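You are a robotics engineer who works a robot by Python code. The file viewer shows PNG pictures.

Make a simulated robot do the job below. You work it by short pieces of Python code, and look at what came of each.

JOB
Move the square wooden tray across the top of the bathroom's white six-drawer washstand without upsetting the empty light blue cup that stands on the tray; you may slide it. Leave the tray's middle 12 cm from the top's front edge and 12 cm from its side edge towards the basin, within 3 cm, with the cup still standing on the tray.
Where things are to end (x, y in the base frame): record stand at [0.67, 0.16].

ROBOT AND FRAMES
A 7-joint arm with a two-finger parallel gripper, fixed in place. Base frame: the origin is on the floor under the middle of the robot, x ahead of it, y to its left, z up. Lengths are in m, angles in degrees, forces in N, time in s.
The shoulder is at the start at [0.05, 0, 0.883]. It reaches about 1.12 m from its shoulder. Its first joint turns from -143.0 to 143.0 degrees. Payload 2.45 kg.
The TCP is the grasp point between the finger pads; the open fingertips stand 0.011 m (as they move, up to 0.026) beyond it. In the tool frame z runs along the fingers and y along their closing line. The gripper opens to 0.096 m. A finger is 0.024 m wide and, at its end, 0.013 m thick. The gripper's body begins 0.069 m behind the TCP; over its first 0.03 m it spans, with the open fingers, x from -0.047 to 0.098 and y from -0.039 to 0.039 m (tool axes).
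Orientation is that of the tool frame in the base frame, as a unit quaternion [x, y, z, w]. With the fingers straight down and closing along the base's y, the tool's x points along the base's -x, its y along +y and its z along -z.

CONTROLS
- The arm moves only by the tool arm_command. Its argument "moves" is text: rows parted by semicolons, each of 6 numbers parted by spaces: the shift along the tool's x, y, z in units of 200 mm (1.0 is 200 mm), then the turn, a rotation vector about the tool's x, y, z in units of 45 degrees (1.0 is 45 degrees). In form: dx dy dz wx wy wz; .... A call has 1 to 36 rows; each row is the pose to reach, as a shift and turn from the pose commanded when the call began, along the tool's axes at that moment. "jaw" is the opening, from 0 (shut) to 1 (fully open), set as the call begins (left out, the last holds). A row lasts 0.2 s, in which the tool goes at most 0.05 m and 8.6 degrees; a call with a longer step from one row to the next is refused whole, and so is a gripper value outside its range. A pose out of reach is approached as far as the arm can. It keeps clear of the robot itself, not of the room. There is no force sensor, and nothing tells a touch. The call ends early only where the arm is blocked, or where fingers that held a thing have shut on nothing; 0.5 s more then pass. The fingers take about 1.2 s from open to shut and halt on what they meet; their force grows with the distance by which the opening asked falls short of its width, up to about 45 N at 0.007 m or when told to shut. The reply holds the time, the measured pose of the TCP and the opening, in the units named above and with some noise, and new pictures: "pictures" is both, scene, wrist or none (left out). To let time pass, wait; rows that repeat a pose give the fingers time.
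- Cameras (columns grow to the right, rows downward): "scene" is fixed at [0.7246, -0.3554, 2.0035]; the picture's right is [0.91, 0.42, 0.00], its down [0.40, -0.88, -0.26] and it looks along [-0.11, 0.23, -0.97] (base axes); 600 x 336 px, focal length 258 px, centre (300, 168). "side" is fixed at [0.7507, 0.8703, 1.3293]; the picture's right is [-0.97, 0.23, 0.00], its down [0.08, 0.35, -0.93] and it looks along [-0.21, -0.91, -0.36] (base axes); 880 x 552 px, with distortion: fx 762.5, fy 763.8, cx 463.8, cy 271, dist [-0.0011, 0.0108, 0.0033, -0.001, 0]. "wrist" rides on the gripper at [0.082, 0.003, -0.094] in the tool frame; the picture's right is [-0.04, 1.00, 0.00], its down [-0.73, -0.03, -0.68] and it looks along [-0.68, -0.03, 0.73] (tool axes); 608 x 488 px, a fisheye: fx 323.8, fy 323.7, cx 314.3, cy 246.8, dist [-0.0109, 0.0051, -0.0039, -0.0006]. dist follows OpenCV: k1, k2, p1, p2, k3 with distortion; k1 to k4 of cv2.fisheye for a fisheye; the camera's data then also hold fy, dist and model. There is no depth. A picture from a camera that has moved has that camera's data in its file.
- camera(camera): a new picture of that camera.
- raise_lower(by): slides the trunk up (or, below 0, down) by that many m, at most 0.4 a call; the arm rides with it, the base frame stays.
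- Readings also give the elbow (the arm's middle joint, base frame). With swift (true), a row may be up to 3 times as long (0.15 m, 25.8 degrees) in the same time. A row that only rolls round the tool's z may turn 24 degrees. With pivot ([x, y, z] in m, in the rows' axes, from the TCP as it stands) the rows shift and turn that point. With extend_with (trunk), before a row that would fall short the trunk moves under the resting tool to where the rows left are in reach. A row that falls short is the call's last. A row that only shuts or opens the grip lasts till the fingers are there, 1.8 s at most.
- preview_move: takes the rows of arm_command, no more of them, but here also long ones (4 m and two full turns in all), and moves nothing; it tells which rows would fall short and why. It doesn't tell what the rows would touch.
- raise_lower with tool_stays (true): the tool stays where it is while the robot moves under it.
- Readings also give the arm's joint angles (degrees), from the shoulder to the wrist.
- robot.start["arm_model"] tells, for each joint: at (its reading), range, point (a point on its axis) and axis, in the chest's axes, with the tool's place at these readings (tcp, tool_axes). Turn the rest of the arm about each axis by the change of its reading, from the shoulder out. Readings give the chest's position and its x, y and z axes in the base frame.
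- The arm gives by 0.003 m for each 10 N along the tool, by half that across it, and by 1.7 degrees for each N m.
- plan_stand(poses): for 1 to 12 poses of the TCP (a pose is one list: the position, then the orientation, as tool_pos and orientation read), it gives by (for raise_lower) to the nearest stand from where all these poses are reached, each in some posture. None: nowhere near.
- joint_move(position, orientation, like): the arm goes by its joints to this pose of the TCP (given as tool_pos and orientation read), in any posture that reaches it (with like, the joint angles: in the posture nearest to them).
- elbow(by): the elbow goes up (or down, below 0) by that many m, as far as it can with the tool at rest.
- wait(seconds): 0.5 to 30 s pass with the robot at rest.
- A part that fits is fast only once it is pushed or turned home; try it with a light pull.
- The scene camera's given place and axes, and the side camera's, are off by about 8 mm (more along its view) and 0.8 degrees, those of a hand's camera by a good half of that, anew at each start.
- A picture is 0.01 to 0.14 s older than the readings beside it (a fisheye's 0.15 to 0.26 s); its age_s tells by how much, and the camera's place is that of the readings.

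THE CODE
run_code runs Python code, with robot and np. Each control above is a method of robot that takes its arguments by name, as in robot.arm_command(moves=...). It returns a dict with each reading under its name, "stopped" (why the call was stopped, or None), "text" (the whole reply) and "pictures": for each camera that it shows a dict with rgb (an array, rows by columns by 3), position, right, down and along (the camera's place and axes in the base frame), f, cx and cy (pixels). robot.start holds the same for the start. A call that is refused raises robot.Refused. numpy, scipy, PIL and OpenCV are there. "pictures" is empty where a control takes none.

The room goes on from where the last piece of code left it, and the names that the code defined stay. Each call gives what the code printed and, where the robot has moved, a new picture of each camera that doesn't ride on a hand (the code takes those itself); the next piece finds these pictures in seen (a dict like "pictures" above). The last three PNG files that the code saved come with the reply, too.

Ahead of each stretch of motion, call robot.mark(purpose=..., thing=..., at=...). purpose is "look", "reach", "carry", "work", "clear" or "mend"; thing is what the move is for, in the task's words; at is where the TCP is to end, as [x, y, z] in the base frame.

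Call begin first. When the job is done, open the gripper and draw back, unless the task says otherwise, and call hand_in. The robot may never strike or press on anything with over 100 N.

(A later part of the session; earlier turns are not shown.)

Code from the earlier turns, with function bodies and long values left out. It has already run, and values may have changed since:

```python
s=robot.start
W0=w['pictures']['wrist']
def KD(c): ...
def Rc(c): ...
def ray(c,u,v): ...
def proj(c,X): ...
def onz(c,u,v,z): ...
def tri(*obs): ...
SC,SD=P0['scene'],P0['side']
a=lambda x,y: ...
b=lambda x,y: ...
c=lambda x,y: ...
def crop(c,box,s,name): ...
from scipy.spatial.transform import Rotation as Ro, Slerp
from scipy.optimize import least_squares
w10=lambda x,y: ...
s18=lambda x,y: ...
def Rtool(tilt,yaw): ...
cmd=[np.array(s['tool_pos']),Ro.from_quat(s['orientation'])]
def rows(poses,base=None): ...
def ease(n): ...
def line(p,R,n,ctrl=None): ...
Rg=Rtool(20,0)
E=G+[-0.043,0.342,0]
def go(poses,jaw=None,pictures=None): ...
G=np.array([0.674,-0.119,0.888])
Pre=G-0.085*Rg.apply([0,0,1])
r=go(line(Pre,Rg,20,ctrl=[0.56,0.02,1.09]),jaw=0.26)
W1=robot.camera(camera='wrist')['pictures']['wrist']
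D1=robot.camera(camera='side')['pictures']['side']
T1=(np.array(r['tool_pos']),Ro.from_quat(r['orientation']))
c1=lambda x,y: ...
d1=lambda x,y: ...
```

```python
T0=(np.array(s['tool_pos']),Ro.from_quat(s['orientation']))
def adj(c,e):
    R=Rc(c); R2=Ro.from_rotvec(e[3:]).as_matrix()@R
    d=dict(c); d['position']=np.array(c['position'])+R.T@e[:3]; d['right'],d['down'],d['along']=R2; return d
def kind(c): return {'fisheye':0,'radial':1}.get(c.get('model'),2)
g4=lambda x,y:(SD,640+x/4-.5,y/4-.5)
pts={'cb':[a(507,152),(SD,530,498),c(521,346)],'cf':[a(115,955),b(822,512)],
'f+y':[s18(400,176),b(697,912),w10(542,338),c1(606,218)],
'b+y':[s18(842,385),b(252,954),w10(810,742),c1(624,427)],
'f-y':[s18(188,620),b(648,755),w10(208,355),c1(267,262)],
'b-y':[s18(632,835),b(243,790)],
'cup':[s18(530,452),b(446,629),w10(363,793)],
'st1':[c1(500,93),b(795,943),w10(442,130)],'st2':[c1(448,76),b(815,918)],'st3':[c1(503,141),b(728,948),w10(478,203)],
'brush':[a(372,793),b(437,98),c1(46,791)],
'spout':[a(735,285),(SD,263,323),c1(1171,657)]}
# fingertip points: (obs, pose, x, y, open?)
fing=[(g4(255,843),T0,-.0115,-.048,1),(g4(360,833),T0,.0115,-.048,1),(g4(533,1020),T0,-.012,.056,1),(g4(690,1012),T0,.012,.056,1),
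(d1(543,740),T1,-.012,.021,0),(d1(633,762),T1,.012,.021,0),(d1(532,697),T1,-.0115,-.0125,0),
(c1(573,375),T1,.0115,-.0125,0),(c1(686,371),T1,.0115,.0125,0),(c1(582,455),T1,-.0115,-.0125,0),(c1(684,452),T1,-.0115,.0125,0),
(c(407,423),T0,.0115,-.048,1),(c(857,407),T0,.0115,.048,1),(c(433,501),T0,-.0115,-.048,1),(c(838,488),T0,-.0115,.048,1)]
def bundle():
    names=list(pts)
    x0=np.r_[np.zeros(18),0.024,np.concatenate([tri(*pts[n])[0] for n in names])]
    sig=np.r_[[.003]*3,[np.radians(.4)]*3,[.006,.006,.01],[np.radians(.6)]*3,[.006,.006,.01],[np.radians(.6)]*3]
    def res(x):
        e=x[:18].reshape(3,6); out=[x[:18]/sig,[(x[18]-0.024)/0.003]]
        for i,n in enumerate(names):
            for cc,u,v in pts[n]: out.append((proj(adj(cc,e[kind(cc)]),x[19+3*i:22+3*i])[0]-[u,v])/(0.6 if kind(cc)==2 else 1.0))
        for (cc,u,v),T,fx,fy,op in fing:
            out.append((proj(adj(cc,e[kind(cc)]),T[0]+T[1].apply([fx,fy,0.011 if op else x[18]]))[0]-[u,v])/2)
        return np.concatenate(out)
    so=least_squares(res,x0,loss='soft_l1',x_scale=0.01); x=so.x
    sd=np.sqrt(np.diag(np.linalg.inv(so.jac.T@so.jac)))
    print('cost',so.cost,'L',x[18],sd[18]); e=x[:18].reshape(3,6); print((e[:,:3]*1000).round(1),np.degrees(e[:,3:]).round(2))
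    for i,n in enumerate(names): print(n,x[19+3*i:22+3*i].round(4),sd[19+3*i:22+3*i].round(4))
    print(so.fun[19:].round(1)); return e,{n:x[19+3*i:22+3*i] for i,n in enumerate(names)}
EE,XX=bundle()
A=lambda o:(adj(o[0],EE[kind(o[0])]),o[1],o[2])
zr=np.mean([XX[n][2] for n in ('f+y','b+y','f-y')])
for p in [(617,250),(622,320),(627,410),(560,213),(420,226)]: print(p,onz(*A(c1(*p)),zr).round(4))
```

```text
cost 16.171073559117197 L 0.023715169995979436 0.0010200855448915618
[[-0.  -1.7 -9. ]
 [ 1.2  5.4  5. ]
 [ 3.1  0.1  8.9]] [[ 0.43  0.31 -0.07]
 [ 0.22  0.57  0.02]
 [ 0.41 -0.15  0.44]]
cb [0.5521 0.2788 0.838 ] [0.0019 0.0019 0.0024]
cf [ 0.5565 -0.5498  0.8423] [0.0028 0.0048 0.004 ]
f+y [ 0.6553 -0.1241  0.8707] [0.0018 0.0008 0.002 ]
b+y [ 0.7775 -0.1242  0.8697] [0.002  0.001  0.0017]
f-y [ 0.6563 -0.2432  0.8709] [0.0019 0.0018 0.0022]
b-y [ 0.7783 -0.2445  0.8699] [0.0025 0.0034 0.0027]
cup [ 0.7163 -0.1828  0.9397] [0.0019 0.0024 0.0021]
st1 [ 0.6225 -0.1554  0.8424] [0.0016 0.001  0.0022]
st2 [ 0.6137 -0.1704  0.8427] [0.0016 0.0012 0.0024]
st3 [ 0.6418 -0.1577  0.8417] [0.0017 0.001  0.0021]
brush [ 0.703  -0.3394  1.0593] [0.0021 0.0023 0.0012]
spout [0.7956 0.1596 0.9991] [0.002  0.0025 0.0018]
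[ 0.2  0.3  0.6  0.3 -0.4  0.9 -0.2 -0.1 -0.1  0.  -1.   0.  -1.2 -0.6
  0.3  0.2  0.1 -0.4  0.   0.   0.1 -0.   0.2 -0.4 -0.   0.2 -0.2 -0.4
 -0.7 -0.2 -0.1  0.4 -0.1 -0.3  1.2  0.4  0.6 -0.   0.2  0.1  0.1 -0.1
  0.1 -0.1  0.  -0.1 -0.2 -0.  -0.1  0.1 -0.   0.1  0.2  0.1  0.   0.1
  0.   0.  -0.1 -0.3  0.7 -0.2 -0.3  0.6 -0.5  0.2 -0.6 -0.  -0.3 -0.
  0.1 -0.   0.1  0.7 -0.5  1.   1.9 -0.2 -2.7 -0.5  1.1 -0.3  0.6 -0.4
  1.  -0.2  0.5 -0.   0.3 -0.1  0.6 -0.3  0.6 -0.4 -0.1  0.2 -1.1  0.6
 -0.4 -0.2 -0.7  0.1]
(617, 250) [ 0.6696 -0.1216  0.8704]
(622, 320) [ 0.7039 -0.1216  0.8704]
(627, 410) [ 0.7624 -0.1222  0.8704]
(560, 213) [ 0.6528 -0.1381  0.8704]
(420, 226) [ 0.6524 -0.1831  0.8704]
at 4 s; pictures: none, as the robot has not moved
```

```python
cmd[0]=T1[0].copy()
G=np.array([0.683,-0.1217,0.879])
robot.mark(purpose='reach',thing='square wooden tray',at=G.tolist())
r=go(line(G,Rg,8))
W2=robot.camera(camera='wrist')['pictures']['wrist']
D2=robot.camera(camera='side')['pictures']['side']
crop(W2,(0,0,608,488),2,'a.png'); crop(D2,(270,200,430,360),7,'b.png')
```

```text
time: 6.6
tool_pos: [0.6831, -0.1228, 0.88]
orientation: [-0.003, 0.985, 0.0, 0.173]
gripper_width: 0.025
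joint angles: [-12.1, 12.8, 24.0, 19.1, -41.8, 13.8, 0.6]
elbow: [0.4057, -0.1265, 1.247]
joints allow a turn about the tool's z of: [200.0, -170.0]
trunk travel left (down, up): [-0.543, 0.097]
chest position: [0.0009, 0.0003, 0.9688]
chest axes: [[1.0, 0.0, -0.0001], [0.0, 1.0, -0.0001], [0.0001, 0.0001, 1.0]] | stopped: None
at 7 s; pictures: scene, side, a.png, b.png
```

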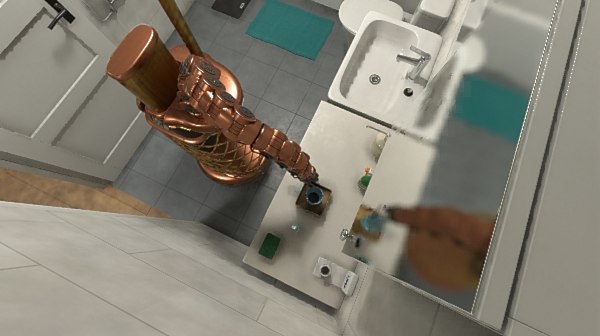

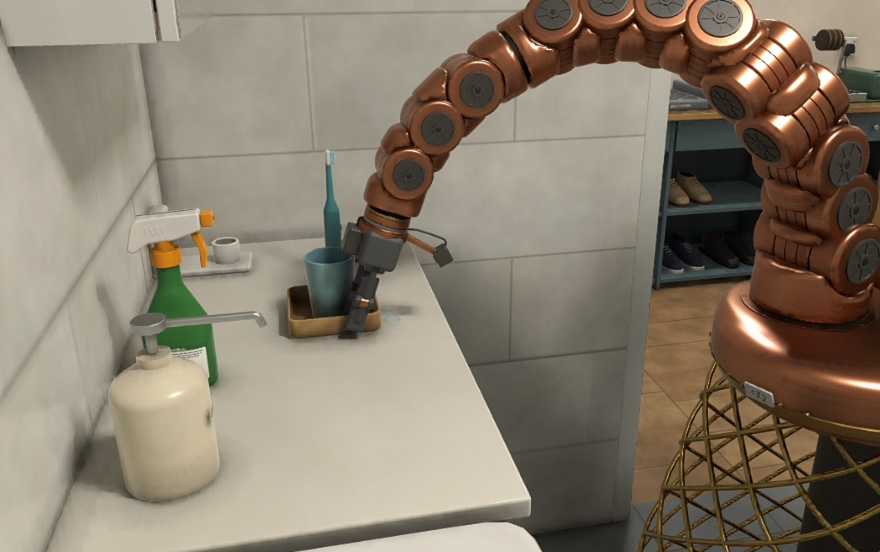

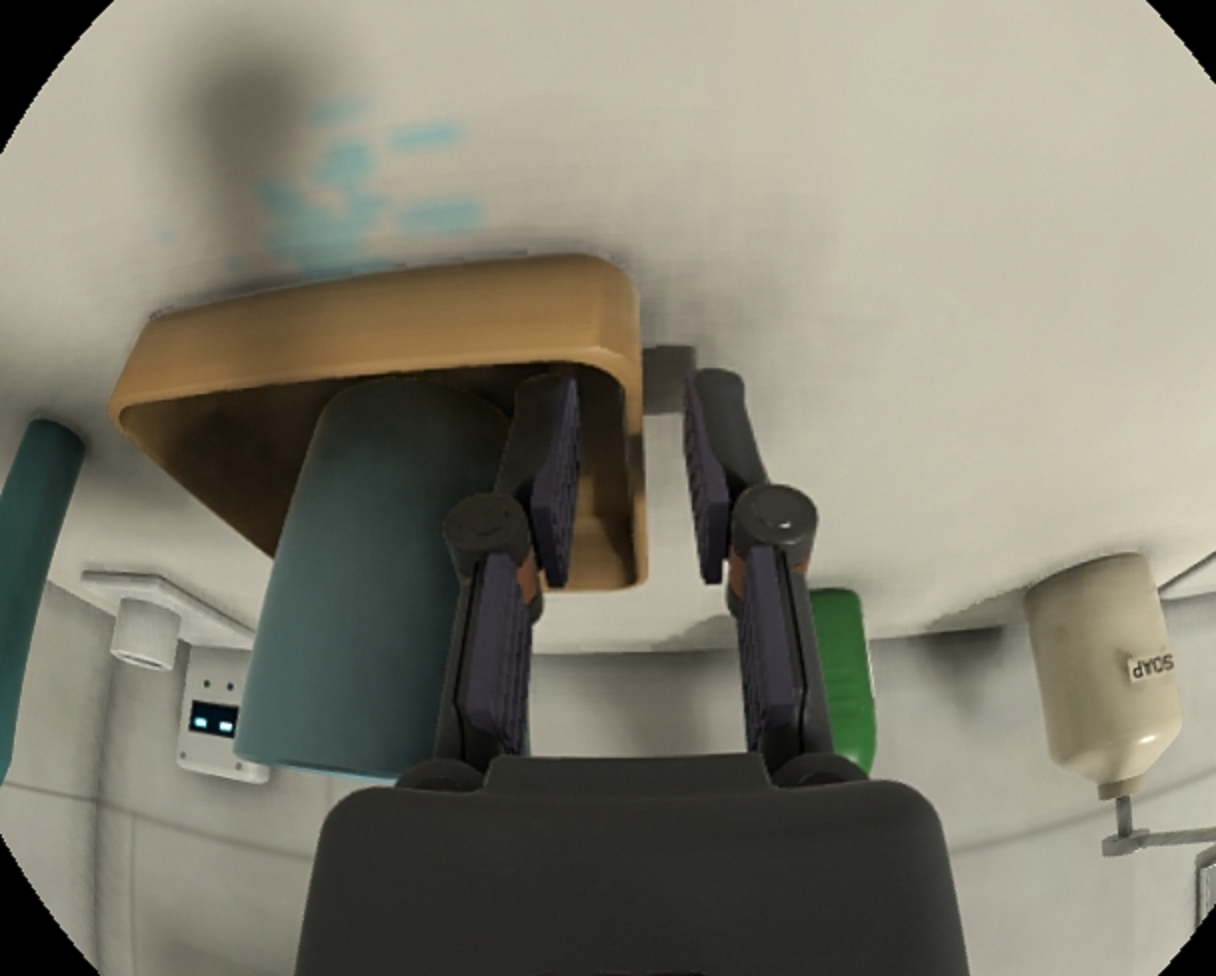

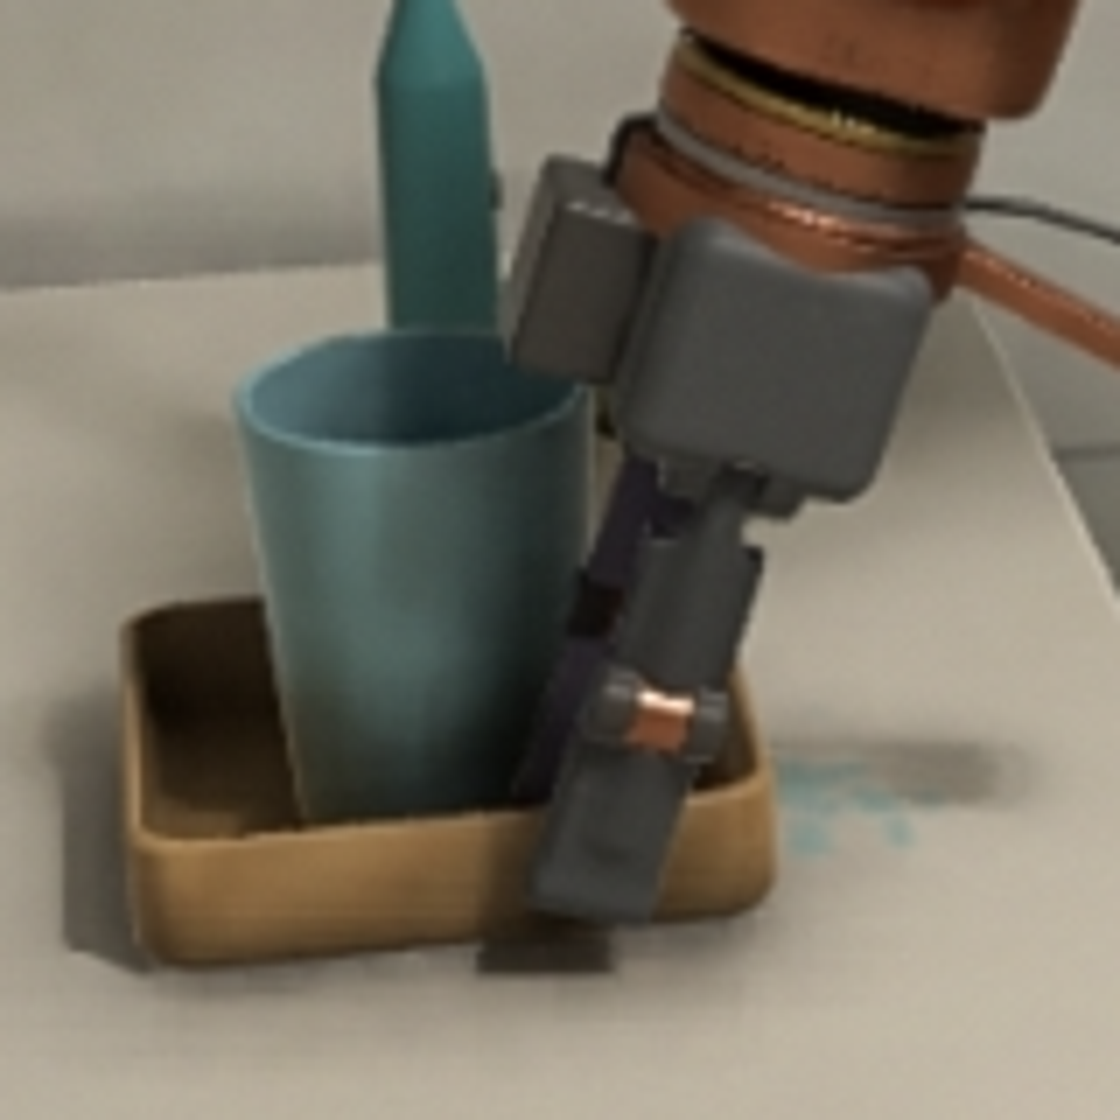

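```python
r=go([(cmd[0],cmd[1])],jaw=0.0)
W3=robot.camera(camera='wrist')['pictures']['wrist']
D3=robot.camera(camera='side')['pictures']['side']
crop(W3,(0,0,608,488),2,'a.png'); crop(D3,(270,200,430,360),7,'b.png')
ctr=np.mean([XX[n] for n in ('f+y','b+y','f-y','b-y')],axis=0); print(ctr)
E=G+np.r_[np.array([0.671,0.159])-ctr[:2],0]; print(E)
print(robot.preview_move(moves=rows(line(E,Rg,26)))['text'])
```

```text
time: 7.5
tool_pos: [0.6831, -0.1228, 0.8803]
orientation: [-0.002, 0.985, 0.001, 0.173]
gripper_width: 0.0041
joint angles: [-12.2, 12.8, 24.0, 19.1, -41.8, 13.8, 0.6]
elbow: [0.4045, -0.1266, 1.2494]
joints allow a turn about the tool's z of: [200.0, -170.0]
trunk travel left (down, up): [-0.543, 0.097]
chest position: [0.0008, 0.0003, 0.9688]
chest axes: [[1.0, 0.0, 0.0], [0.0, 1.0, 0.0], [0.0, 0.0, 1.0]] | stopped: None
[ 0.71685824 -0.18400834  0.87031142]
[0.63714176 0.22130834 0.879     ]
every row is in reach
at 8 s; pictures: scene, side, a.png, b.png
```

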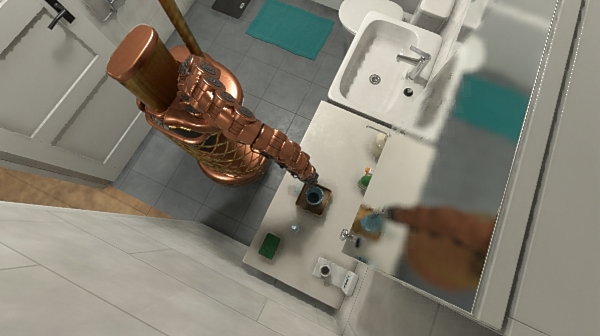

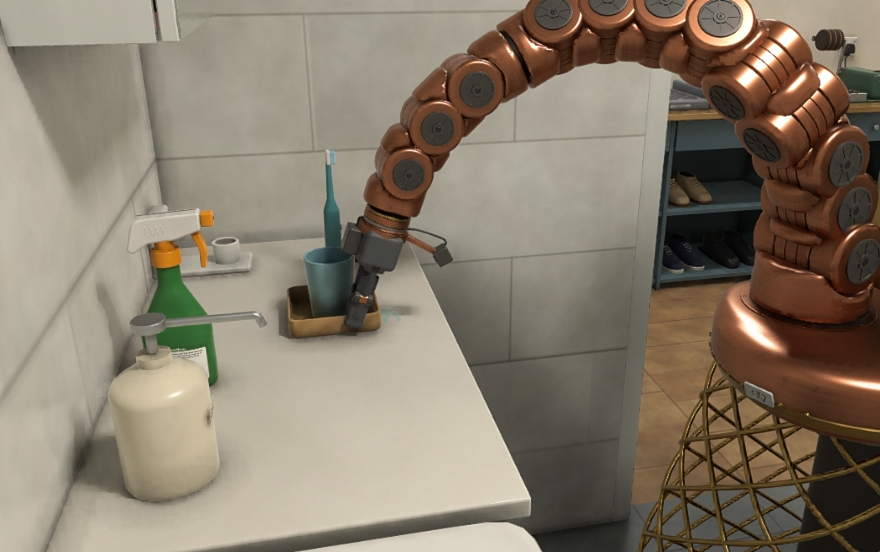

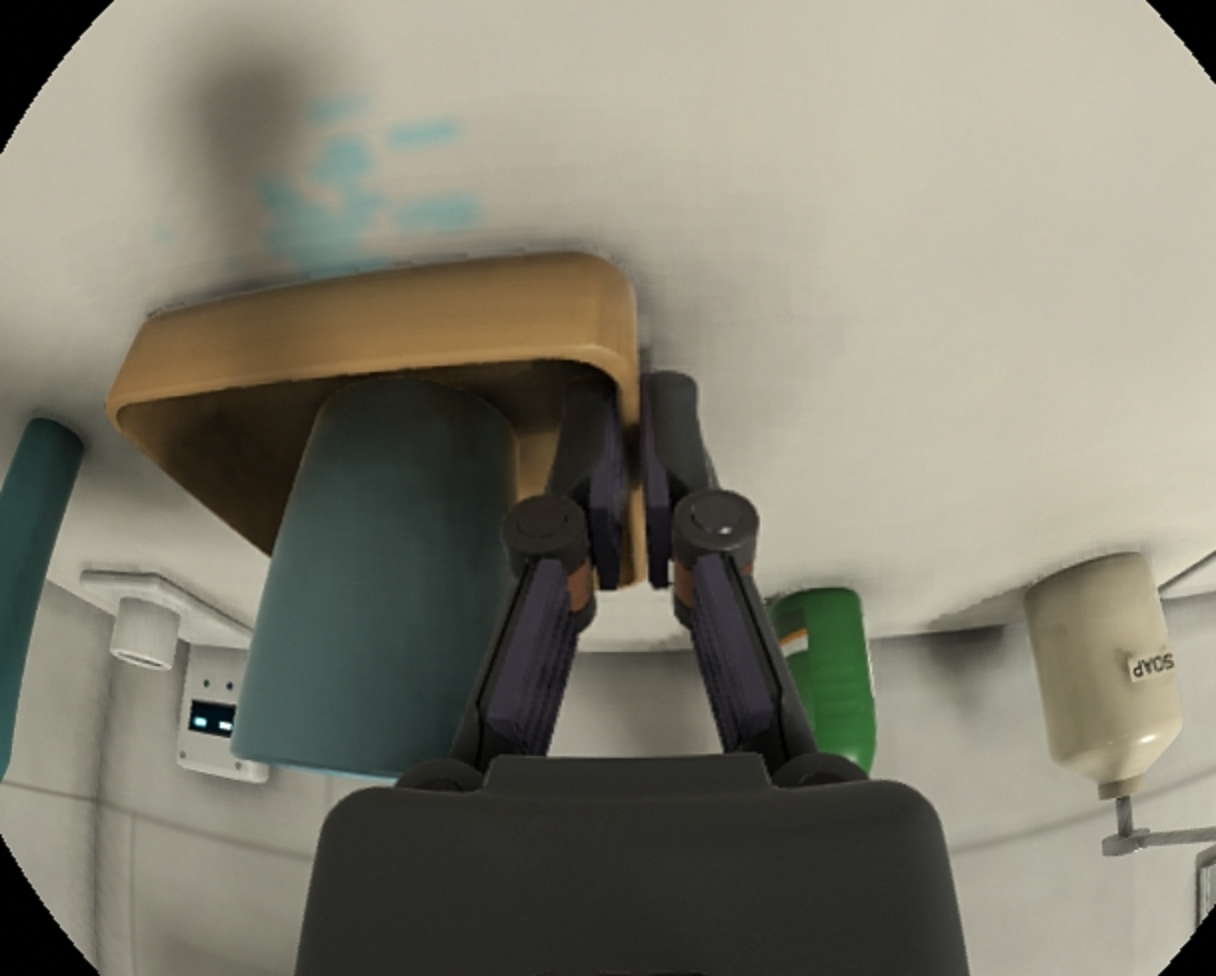

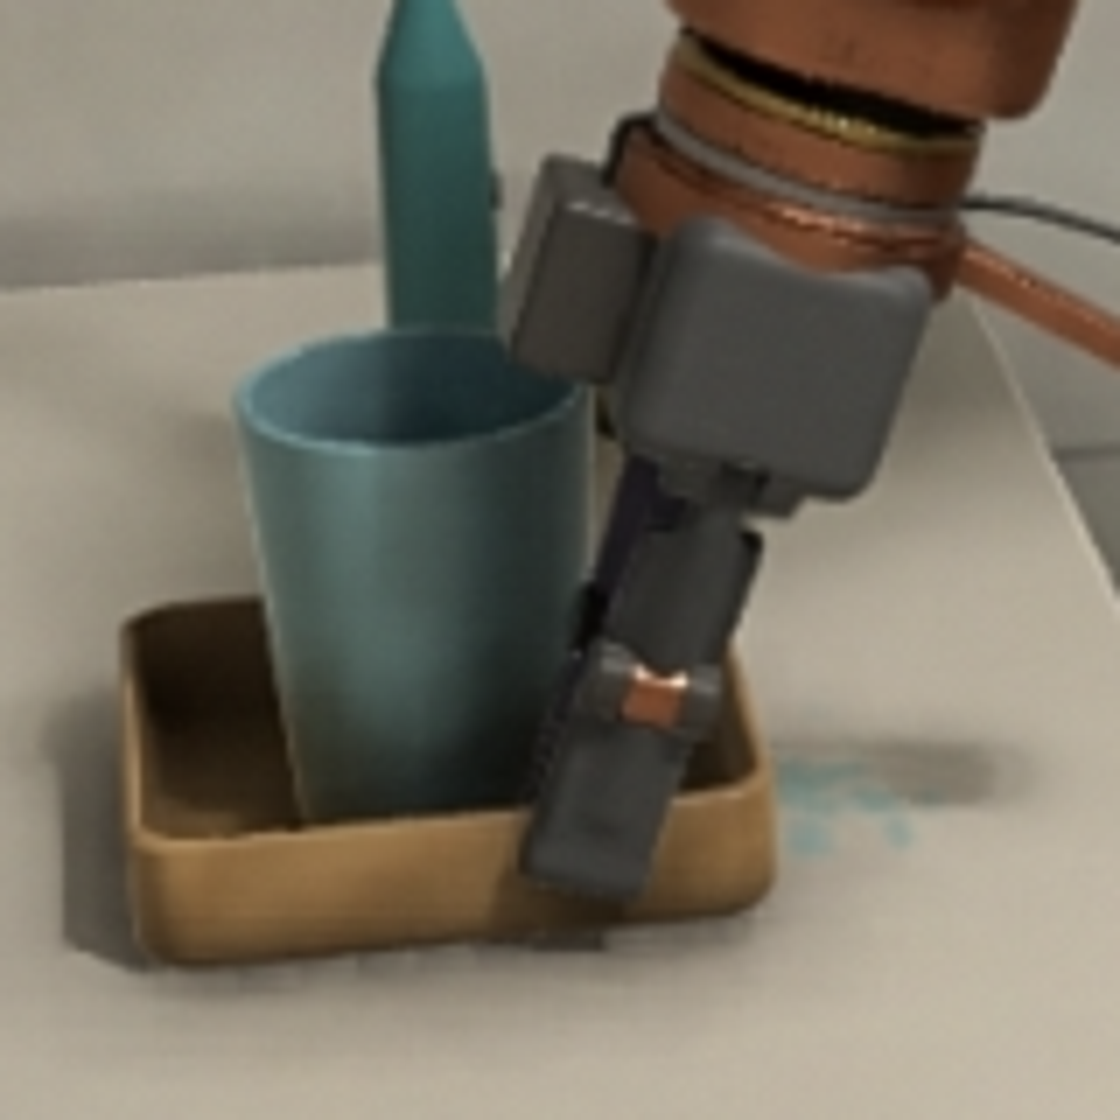

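```python
robot.mark(purpose='carry',thing='square wooden tray',at=E.tolist())
r=go(line(E,Rg,26))
W4=robot.camera(camera='wrist')['pictures']['wrist']
D4=robot.camera(camera='side')['pictures']['side']
S4=robot.camera(camera='scene')['pictures']['scene']
crop(W4,(0,0,608,488),2,'a.png'); crop(D4,(280,290,550,540),4,'b.png'); crop(S4,(305,90,385,160),14,'c.png')
```

```text
time: 13.0
tool_pos: [0.6377, 0.2196, 0.8807]
orientation: [-0.002, 0.985, 0.001, 0.173]
gripper_width: 0.0041
joint angles: [-29.2, 13.3, 5.5, 22.3, -27.5, 11.5, 41.2]
elbow: [0.4016, 0.1427, 1.2757]
joints allow a turn about the tool's z of: [160.0, -220.0]
trunk travel left (down, up): [-0.543, 0.097]
chest position: [0.0009, 0.0005, 0.969]
chest axes: [[1.0, 0.0, -0.0001], [0.0, 1.0, -0.0002], [0.0001, 0.0002, 1.0]] | stopped: None
at 13 s; pictures: scene, side, a.png, b.png, c.png
```

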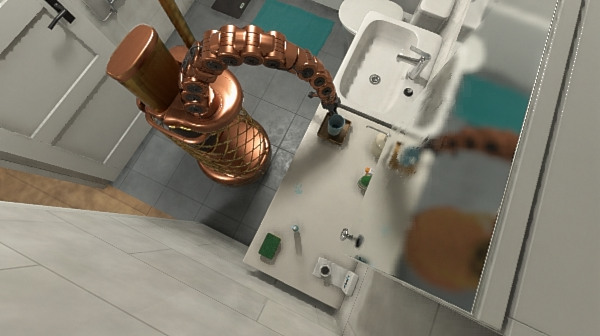

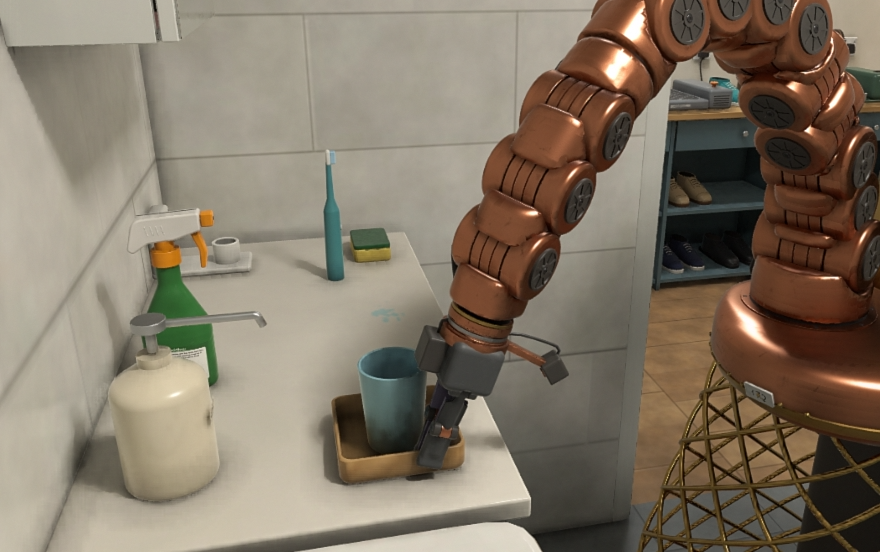

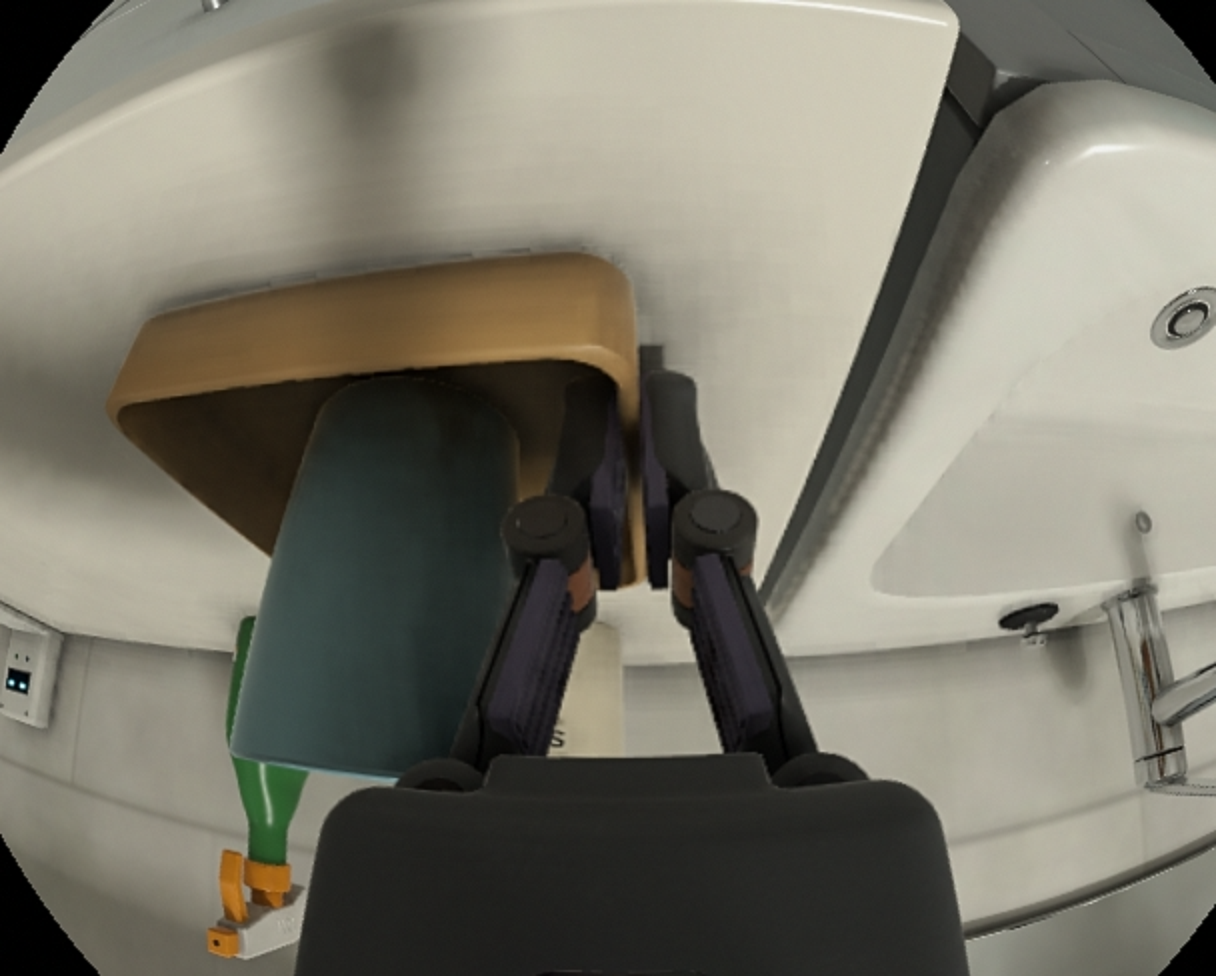

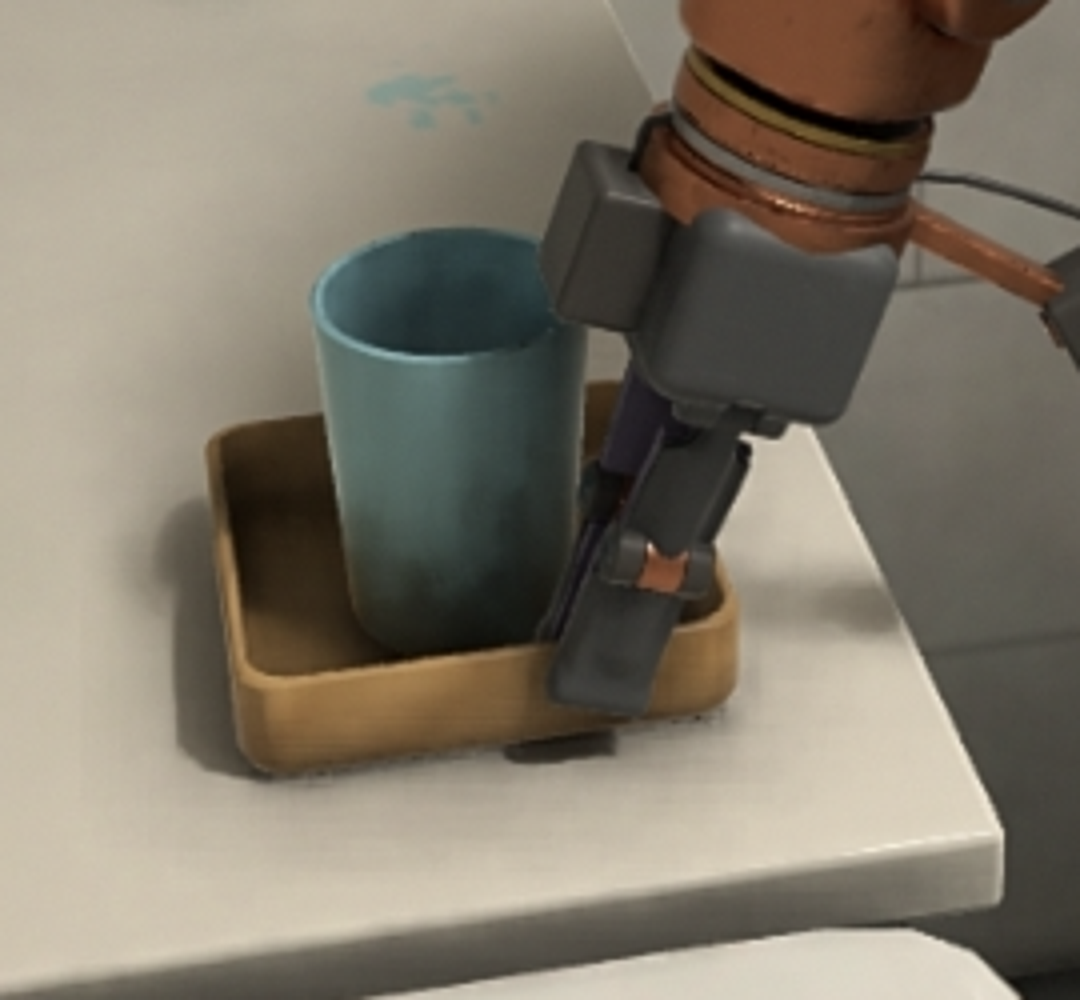

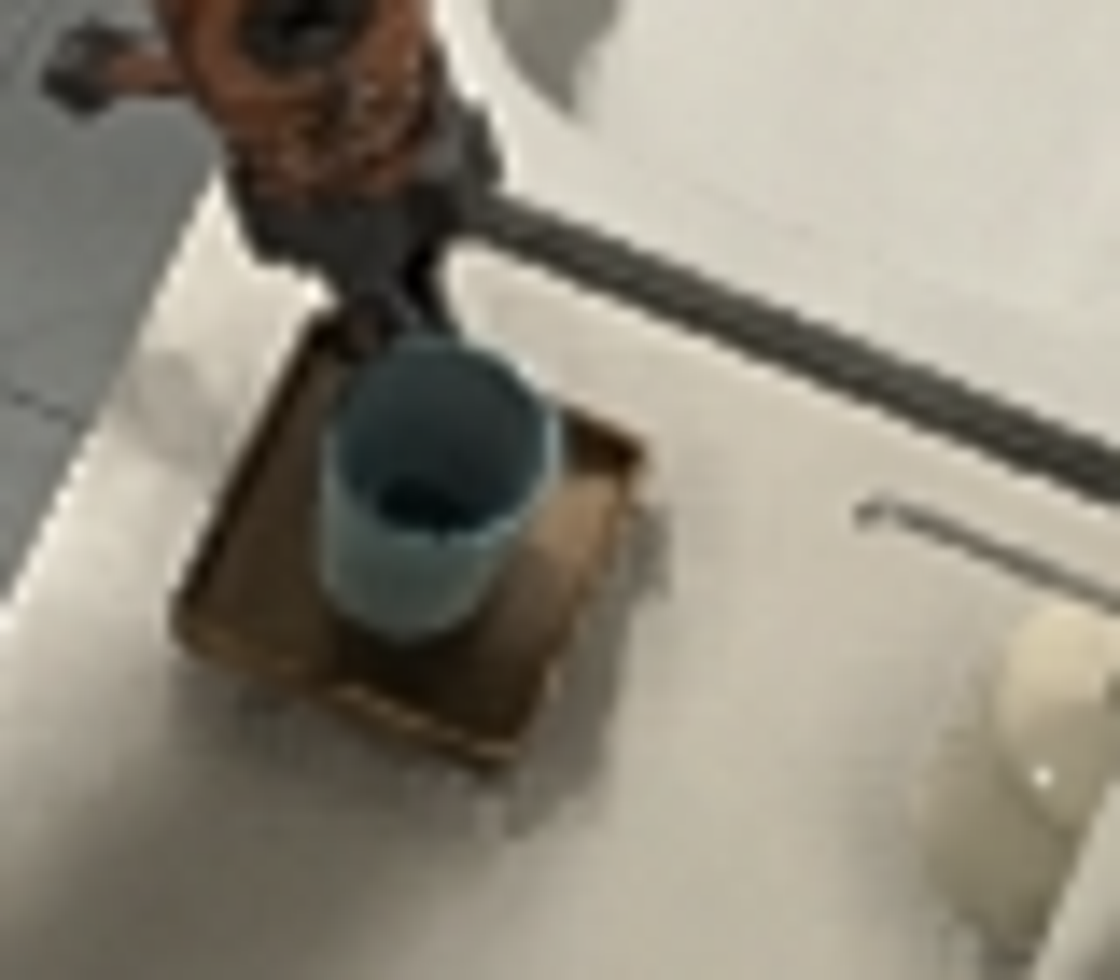

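```python
d4=lambda x,y:A((D4,280+x/4-.5,290+y/4-.5))
s4=lambda x,y:A((S4,305+x/14-.5,90+y/14-.5))
m1=(onz(*d4(214,437),zr)+onz(*d4(727,615),zr))/2
m2=(onz(*s4(177,625),zr)+onz(*s4(650,445),zr))/2
print(m1,m2)
print('corner',onz(*d4(1002,832),0.842),onz(*A((W4,958/2,22/2)),0.842))
print('front',onz(*d4(850,510),0.842),onz(*s4(60,495),0.842),'side',onz(*d4(500,912),0.842),onz(*s4(700,343),0.842))
```

```text
[0.67036551 0.15989693 0.87044555] [0.6709207  0.15626963 0.87044555]
corner [0.55395845 0.28228957 0.842     ] [0.55439124 0.27680176 0.842     ]
front [0.55417737 0.1346269  0.842     ] [0.55308183 0.13046553 0.842     ] side [0.67801345 0.28398306 0.842     ] [0.73111799 0.27737978 0.842     ]
at 13 s; pictures: none, as the robot has not moved
```

```python
U=E-0.11*Rg.apply([0,0,1]); F=U+[-0.07,0.01,0.10]
robot.mark(purpose='clear',thing='square wooden tray',at=F.tolist())
r=go([(cmd[0],cmd[1])],jaw=0.26)
if r['gripper_width']>0.018:
    r=go(line(U,Rg,6))
    if r['stopped'] is None: r=go(line(F,Rg,6),jaw=1.0)
D5=robot.camera(camera='side')['pictures']['side']
S5=robot.camera(camera='scene')['pictures']['scene']
W5=robot.camera(camera='wrist')['pictures']['wrist']
crop(W5,(0,0,608,488),2,'a.png'); crop(D5,(280,290,550,540),4,'b.png'); crop(S5,(305,90,385,160),14,'c.png')
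```

```text
time: 13.8
tool_pos: [0.636, 0.22, 0.8796]
orientation: [-0.002, 0.985, 0.0, 0.173]
gripper_width: 0.0248
joint angles: [-29.1, 13.2, 5.4, 22.4, -27.5, 11.5, 41.3]
elbow: [0.4039, 0.1452, 1.2764]
joints allow a turn about the tool's z of: [160.0, -220.0]
trunk travel left (down, up): [-0.543, 0.097]
chest position: [0.0008, 0.0005, 0.969]
chest axes: [[1.0, 0.0, 0.0], [0.0, 1.0, -0.0002], [0.0, 0.0002, 1.0]] | stopped: None
time: 15.5
tool_pos: [0.5982, 0.222, 0.9833]
orientation: [-0.003, 0.985, 0.002, 0.173]
gripper_width: 0.0248
joint angles: [-33.0, 8.9, 7.1, 22.4, -28.6, 15.8, 40.9]
elbow: [0.3456, 0.114, 1.348]
joints allow a turn about the tool's z of: [160.0, -220.0]
trunk travel left (down, up): [-0.543, 0.097]
chest position: [0.0002, 0.0003, 0.9679]
chest axes: [[1.0, 0.0, 0.0], [0.0, 1.0, -0.0002], [0.0, 0.0002, 1.0]] | stopped: None
time: 17.1
tool_pos: [0.5287, 0.2298, 1.0834]
orientation: [-0.003, 0.985, 0.001, 0.173]
gripper_width: 0.0958
joint angles: [-37.1, 4.6, 5.4, 22.6, -24.5, 20.2, 42.0]
elbow: [0.2626, 0.1044, 1.4064]
joints allow a turn about the tool's z of: [160.0, -230.0]
trunk travel left (down, up): [-0.543, 0.097]
chest position: [0.0003, 0.0003, 0.9679]
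chest axes: [[1.0, 0.0, -0.0001], [0.0, 1.0, -0.0002], [0.0001, 0.0002, 1.0]] | stopped: None
at 17 s; pictures: scene, side, a.png, b.png, c.png
```

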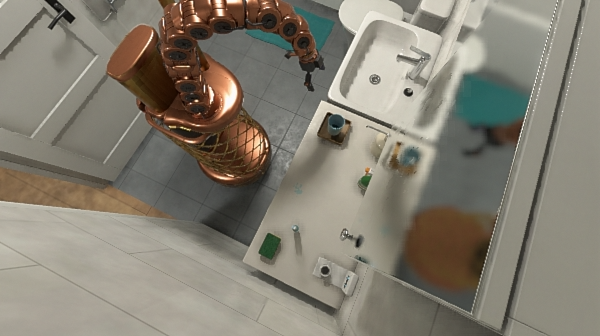

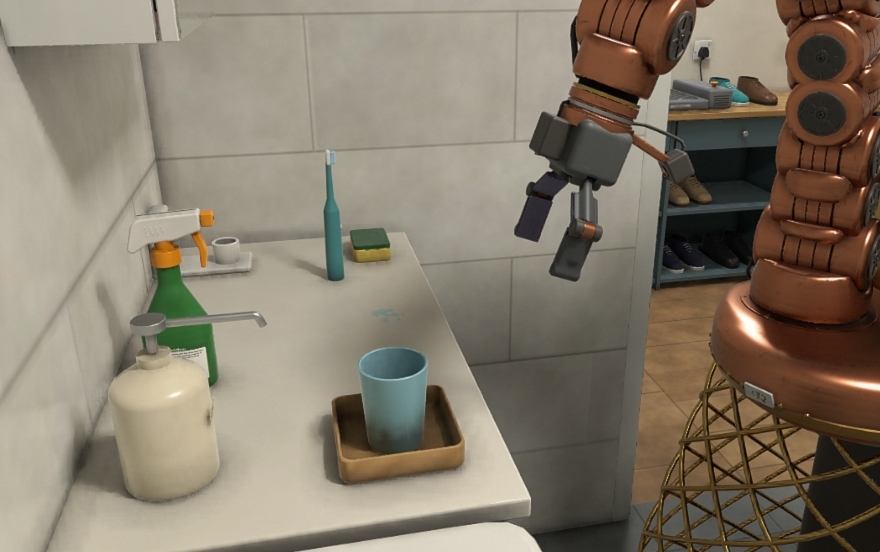

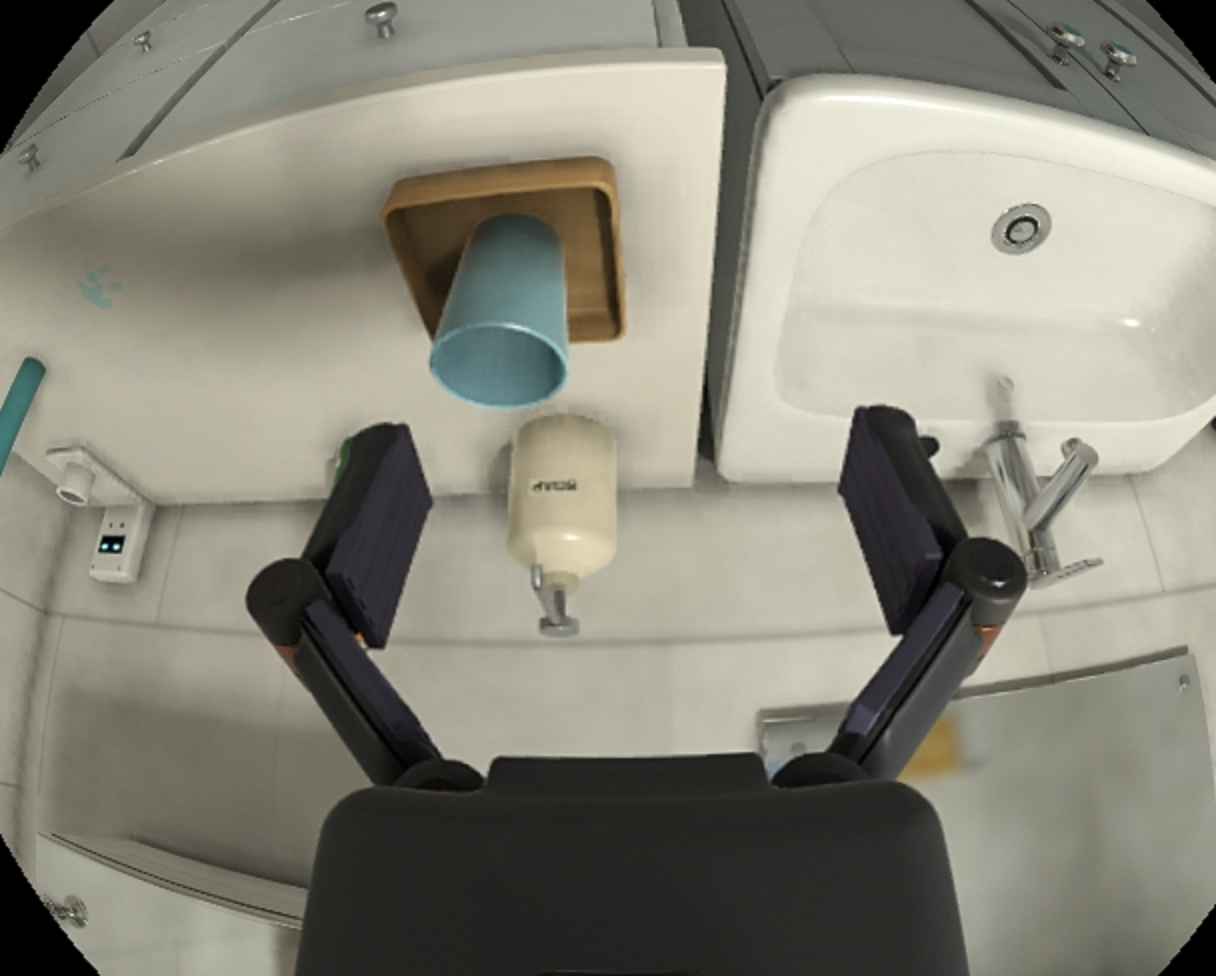

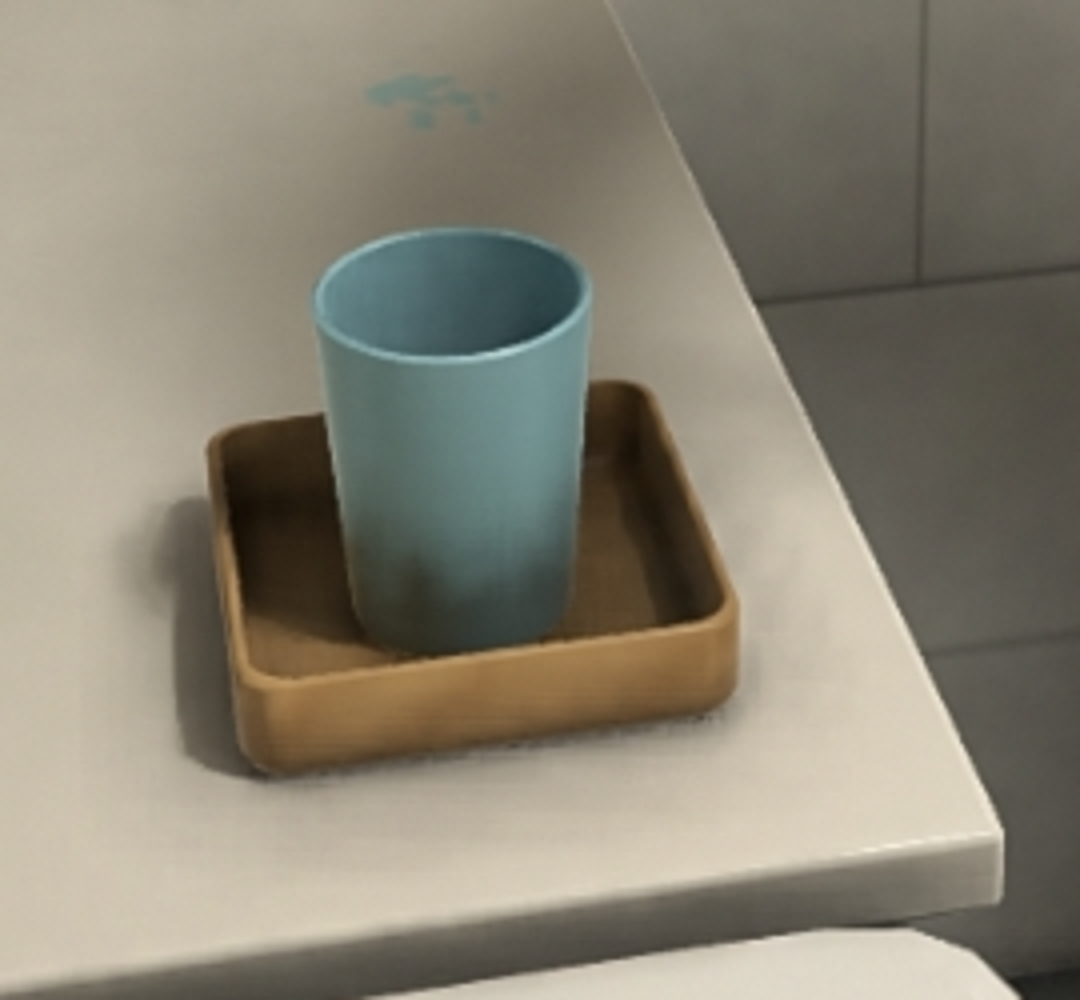

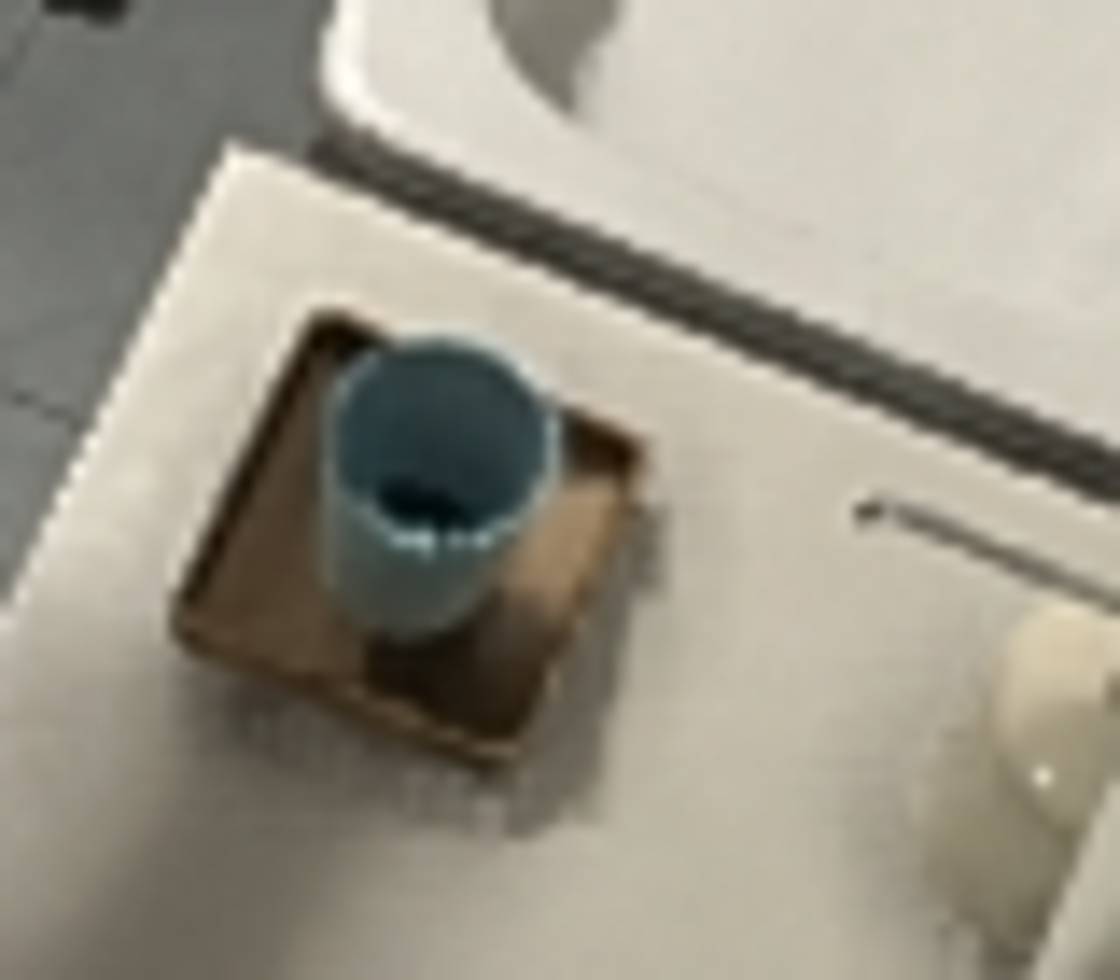

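Request:
hand_in()

```text
Handed in.
```

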